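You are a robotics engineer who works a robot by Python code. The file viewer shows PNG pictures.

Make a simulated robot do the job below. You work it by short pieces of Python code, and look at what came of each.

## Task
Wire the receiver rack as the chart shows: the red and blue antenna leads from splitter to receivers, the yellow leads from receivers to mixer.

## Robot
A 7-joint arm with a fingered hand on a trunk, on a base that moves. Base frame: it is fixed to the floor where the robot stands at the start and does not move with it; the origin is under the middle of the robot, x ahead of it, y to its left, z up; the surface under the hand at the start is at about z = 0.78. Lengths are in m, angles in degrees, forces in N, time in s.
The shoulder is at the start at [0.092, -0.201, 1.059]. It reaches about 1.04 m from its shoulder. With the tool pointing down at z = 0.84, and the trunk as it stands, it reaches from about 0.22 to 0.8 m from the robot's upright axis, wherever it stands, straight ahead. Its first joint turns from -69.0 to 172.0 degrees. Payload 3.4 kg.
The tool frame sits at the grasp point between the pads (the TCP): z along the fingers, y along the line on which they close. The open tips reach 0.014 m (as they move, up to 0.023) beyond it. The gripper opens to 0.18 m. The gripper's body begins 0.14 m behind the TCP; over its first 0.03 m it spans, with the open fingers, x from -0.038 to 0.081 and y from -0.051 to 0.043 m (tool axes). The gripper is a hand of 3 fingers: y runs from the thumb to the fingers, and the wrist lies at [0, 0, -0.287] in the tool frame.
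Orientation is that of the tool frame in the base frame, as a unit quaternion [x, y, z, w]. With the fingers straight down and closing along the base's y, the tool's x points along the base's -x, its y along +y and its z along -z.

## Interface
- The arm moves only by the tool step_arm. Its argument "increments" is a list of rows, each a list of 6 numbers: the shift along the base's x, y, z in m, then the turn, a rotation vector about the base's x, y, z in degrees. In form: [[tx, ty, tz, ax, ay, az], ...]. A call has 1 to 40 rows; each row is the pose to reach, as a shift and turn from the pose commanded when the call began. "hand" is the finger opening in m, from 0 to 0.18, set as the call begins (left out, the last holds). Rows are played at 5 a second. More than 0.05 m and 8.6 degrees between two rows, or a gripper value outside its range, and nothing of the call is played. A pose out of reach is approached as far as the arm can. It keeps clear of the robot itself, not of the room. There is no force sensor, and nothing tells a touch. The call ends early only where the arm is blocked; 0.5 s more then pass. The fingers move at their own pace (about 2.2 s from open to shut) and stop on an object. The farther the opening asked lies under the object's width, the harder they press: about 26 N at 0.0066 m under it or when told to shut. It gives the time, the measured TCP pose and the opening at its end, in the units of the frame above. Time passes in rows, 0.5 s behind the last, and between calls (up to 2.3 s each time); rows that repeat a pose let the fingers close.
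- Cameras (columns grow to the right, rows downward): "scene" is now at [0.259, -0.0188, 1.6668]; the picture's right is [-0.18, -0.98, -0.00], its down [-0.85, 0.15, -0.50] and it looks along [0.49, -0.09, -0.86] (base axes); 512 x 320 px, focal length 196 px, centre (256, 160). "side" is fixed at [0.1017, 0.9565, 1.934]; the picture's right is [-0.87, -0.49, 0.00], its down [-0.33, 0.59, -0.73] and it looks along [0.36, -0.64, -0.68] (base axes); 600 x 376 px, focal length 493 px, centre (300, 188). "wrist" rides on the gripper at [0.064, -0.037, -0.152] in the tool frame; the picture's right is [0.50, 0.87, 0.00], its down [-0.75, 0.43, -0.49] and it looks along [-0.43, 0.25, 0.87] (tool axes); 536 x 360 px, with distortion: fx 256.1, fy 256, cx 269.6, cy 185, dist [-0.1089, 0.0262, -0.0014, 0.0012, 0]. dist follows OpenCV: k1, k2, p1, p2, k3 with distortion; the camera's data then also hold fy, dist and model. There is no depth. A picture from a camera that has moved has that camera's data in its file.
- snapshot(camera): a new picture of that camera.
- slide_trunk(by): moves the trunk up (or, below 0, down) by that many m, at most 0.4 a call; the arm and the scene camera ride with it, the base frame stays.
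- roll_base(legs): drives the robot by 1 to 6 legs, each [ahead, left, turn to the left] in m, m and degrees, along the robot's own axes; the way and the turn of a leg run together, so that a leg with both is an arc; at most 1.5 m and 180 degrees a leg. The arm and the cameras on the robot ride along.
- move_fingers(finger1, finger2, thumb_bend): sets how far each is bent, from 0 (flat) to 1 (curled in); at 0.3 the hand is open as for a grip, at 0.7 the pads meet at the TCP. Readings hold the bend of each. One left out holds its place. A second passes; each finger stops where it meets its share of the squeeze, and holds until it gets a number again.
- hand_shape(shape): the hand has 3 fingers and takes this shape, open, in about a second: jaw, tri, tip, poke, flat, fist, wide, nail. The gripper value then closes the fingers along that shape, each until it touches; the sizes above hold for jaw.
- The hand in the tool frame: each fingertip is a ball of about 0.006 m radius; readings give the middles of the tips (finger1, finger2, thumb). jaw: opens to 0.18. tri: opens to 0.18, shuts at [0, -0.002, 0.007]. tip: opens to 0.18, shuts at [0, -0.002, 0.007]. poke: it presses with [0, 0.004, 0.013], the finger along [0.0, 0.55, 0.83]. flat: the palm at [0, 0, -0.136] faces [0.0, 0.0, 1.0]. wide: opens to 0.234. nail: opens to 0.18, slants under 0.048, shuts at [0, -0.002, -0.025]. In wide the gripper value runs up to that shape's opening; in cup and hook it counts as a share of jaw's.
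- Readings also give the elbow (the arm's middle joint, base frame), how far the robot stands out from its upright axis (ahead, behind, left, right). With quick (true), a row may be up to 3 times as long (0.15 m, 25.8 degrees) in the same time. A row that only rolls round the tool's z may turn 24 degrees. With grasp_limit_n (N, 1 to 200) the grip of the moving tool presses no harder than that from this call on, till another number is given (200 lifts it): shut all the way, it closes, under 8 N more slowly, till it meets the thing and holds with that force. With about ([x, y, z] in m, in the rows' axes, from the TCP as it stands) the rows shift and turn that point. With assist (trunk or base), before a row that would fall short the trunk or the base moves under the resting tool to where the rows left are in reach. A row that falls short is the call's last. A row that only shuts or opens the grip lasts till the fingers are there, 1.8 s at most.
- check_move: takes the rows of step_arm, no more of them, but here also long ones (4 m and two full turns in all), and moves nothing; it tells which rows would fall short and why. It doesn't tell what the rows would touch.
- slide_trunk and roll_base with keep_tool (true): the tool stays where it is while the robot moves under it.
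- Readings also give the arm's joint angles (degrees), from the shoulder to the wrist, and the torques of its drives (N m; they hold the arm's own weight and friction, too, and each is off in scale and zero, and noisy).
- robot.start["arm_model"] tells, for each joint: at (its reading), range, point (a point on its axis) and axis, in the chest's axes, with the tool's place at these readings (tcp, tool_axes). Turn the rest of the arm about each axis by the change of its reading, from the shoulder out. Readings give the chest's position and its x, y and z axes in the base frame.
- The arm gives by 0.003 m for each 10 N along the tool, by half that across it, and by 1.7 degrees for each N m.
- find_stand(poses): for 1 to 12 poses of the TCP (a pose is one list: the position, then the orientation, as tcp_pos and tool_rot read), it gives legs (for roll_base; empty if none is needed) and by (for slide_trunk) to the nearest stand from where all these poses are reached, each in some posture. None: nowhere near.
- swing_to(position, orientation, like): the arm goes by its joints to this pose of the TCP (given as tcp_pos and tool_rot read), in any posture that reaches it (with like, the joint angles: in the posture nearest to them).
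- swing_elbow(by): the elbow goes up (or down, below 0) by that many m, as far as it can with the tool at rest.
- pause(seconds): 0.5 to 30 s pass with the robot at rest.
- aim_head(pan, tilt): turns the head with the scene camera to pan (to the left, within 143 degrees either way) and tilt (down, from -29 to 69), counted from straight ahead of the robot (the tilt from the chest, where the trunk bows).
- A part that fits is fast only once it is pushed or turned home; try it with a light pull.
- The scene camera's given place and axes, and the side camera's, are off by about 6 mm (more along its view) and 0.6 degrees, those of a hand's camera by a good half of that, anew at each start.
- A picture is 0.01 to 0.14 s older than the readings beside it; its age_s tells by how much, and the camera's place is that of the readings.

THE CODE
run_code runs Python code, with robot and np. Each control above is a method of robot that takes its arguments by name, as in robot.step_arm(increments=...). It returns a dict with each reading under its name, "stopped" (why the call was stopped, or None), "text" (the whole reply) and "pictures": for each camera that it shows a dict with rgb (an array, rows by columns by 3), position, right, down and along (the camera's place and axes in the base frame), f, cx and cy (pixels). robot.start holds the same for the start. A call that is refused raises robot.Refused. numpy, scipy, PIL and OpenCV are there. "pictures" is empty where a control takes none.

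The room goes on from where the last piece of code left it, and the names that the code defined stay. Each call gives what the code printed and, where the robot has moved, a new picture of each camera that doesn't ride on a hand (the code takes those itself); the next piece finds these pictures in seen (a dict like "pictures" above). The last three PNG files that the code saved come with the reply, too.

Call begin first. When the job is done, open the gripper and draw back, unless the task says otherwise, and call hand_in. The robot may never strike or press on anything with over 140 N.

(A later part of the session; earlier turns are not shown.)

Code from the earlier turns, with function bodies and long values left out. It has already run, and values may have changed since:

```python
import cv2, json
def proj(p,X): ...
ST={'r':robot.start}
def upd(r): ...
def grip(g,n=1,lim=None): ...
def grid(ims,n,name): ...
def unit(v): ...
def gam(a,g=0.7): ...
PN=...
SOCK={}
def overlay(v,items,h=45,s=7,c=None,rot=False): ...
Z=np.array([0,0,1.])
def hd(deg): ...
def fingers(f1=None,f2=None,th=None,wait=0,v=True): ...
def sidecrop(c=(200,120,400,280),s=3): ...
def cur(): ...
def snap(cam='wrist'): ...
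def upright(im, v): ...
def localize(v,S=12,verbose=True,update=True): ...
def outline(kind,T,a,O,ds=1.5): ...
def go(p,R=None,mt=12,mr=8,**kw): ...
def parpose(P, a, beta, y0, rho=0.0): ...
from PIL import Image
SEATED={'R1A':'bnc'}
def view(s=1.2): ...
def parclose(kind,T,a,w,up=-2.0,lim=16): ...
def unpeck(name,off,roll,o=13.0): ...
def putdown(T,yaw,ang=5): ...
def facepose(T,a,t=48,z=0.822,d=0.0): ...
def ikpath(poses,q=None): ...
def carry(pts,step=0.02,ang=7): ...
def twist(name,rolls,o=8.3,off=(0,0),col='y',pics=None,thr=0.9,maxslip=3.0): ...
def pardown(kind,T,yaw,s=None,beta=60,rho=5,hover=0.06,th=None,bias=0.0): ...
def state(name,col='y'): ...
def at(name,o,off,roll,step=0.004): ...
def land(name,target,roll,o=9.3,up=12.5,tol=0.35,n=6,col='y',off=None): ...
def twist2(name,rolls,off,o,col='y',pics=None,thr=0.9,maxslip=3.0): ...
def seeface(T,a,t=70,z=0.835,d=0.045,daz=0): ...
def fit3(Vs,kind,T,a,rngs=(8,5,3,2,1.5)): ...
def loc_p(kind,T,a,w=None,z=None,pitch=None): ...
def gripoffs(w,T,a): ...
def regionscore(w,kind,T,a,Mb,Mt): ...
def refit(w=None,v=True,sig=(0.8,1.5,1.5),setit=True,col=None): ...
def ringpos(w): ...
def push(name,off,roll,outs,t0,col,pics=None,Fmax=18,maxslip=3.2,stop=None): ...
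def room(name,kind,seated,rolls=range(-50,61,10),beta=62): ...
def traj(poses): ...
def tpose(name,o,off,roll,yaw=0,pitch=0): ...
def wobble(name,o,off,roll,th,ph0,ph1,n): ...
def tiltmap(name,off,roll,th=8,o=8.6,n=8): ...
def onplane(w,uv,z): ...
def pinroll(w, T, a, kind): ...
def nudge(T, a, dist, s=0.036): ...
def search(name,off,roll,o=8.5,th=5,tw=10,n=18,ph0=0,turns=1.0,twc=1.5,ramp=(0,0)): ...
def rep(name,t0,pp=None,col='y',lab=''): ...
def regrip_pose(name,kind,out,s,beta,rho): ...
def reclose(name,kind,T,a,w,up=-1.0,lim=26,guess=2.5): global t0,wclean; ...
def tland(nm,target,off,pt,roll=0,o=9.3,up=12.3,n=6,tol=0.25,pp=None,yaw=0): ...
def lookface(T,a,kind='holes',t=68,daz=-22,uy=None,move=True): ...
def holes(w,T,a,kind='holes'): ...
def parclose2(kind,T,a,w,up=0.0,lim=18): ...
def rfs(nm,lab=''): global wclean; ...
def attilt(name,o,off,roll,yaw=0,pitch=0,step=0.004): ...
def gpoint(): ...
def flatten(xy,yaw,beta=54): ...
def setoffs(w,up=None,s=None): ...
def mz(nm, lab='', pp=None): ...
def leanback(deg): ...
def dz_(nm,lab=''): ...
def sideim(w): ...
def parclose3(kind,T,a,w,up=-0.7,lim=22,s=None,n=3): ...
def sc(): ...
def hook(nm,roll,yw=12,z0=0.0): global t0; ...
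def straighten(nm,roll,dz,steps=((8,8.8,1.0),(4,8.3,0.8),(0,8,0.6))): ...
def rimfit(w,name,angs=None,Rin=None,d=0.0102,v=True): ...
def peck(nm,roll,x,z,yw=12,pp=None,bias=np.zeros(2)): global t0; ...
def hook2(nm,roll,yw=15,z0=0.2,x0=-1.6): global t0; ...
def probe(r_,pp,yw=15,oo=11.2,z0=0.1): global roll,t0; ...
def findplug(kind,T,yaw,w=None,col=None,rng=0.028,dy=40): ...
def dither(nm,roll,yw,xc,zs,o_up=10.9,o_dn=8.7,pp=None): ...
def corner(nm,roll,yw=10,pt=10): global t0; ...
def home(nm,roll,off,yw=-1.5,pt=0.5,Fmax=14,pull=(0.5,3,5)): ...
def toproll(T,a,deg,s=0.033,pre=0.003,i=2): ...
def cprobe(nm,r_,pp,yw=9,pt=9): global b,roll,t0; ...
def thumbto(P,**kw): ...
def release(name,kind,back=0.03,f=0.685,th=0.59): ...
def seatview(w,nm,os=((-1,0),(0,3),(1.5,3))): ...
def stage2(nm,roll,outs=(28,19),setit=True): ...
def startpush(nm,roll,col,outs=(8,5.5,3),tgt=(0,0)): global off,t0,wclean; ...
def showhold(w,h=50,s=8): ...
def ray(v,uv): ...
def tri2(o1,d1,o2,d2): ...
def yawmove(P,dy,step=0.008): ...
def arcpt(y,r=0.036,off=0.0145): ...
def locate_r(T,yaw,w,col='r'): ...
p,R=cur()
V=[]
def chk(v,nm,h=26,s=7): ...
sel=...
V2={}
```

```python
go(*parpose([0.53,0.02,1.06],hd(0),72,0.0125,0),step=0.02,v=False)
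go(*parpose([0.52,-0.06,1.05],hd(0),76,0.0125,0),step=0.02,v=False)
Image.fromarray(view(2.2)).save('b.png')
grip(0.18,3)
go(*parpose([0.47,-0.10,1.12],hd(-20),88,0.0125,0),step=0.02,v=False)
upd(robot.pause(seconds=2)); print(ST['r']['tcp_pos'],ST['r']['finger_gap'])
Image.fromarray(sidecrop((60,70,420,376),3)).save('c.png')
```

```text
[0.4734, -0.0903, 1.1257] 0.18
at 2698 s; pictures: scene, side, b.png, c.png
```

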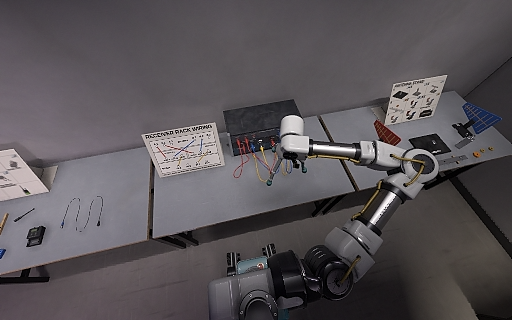

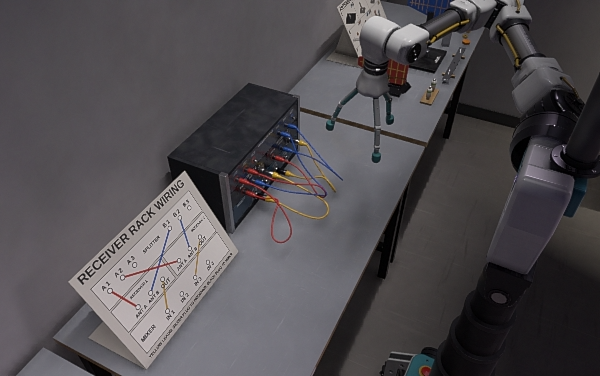

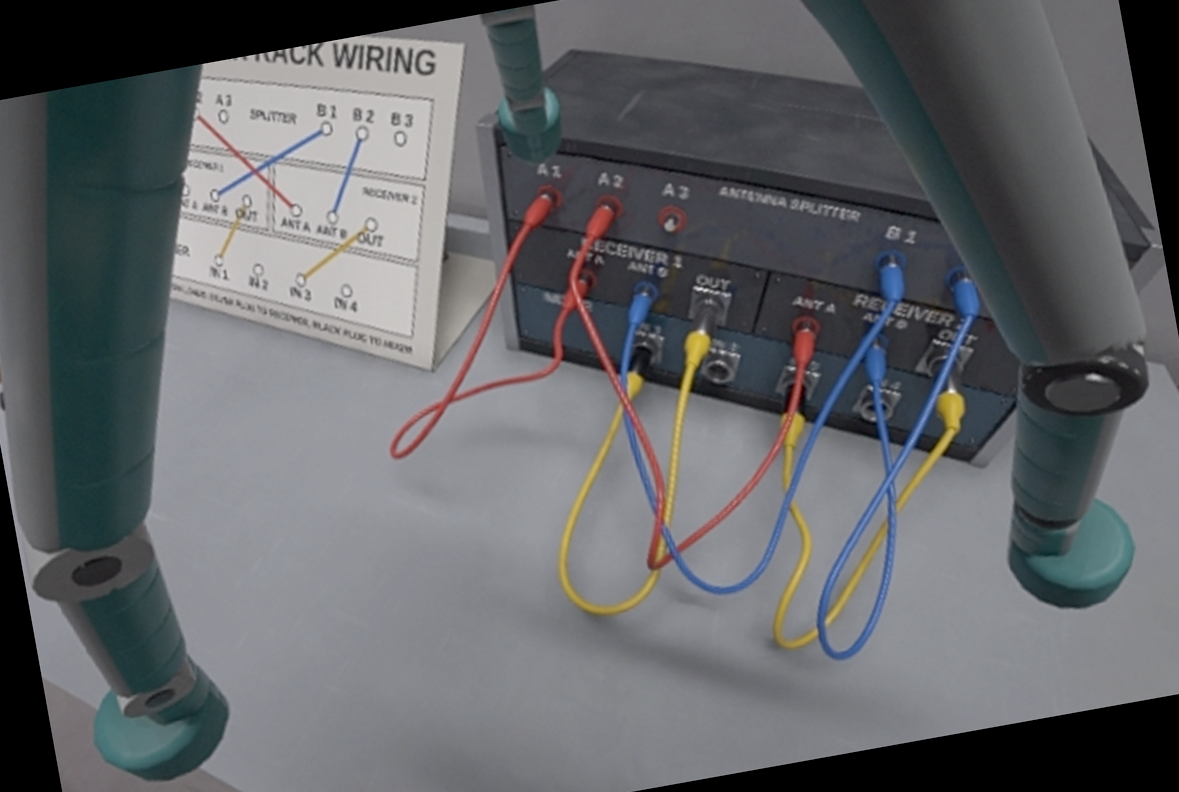

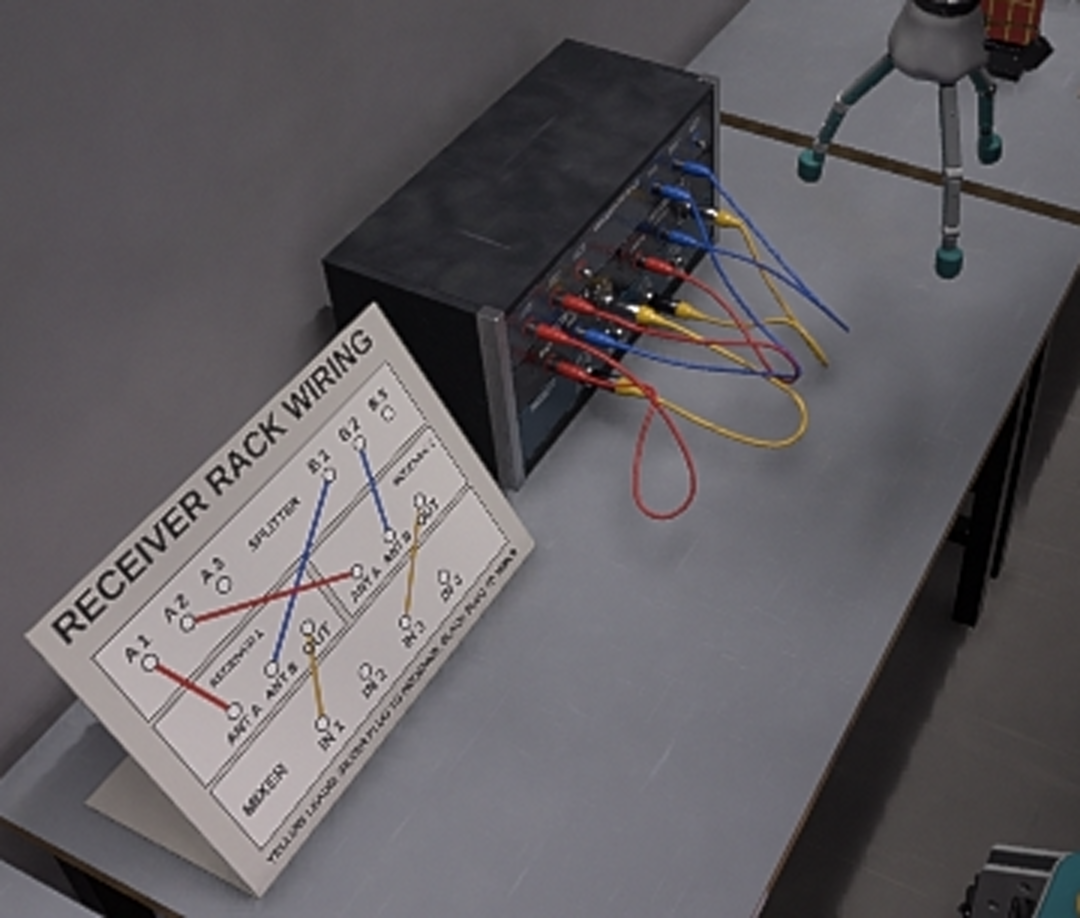

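Request:
hand_in()

```text
Handed in.
```

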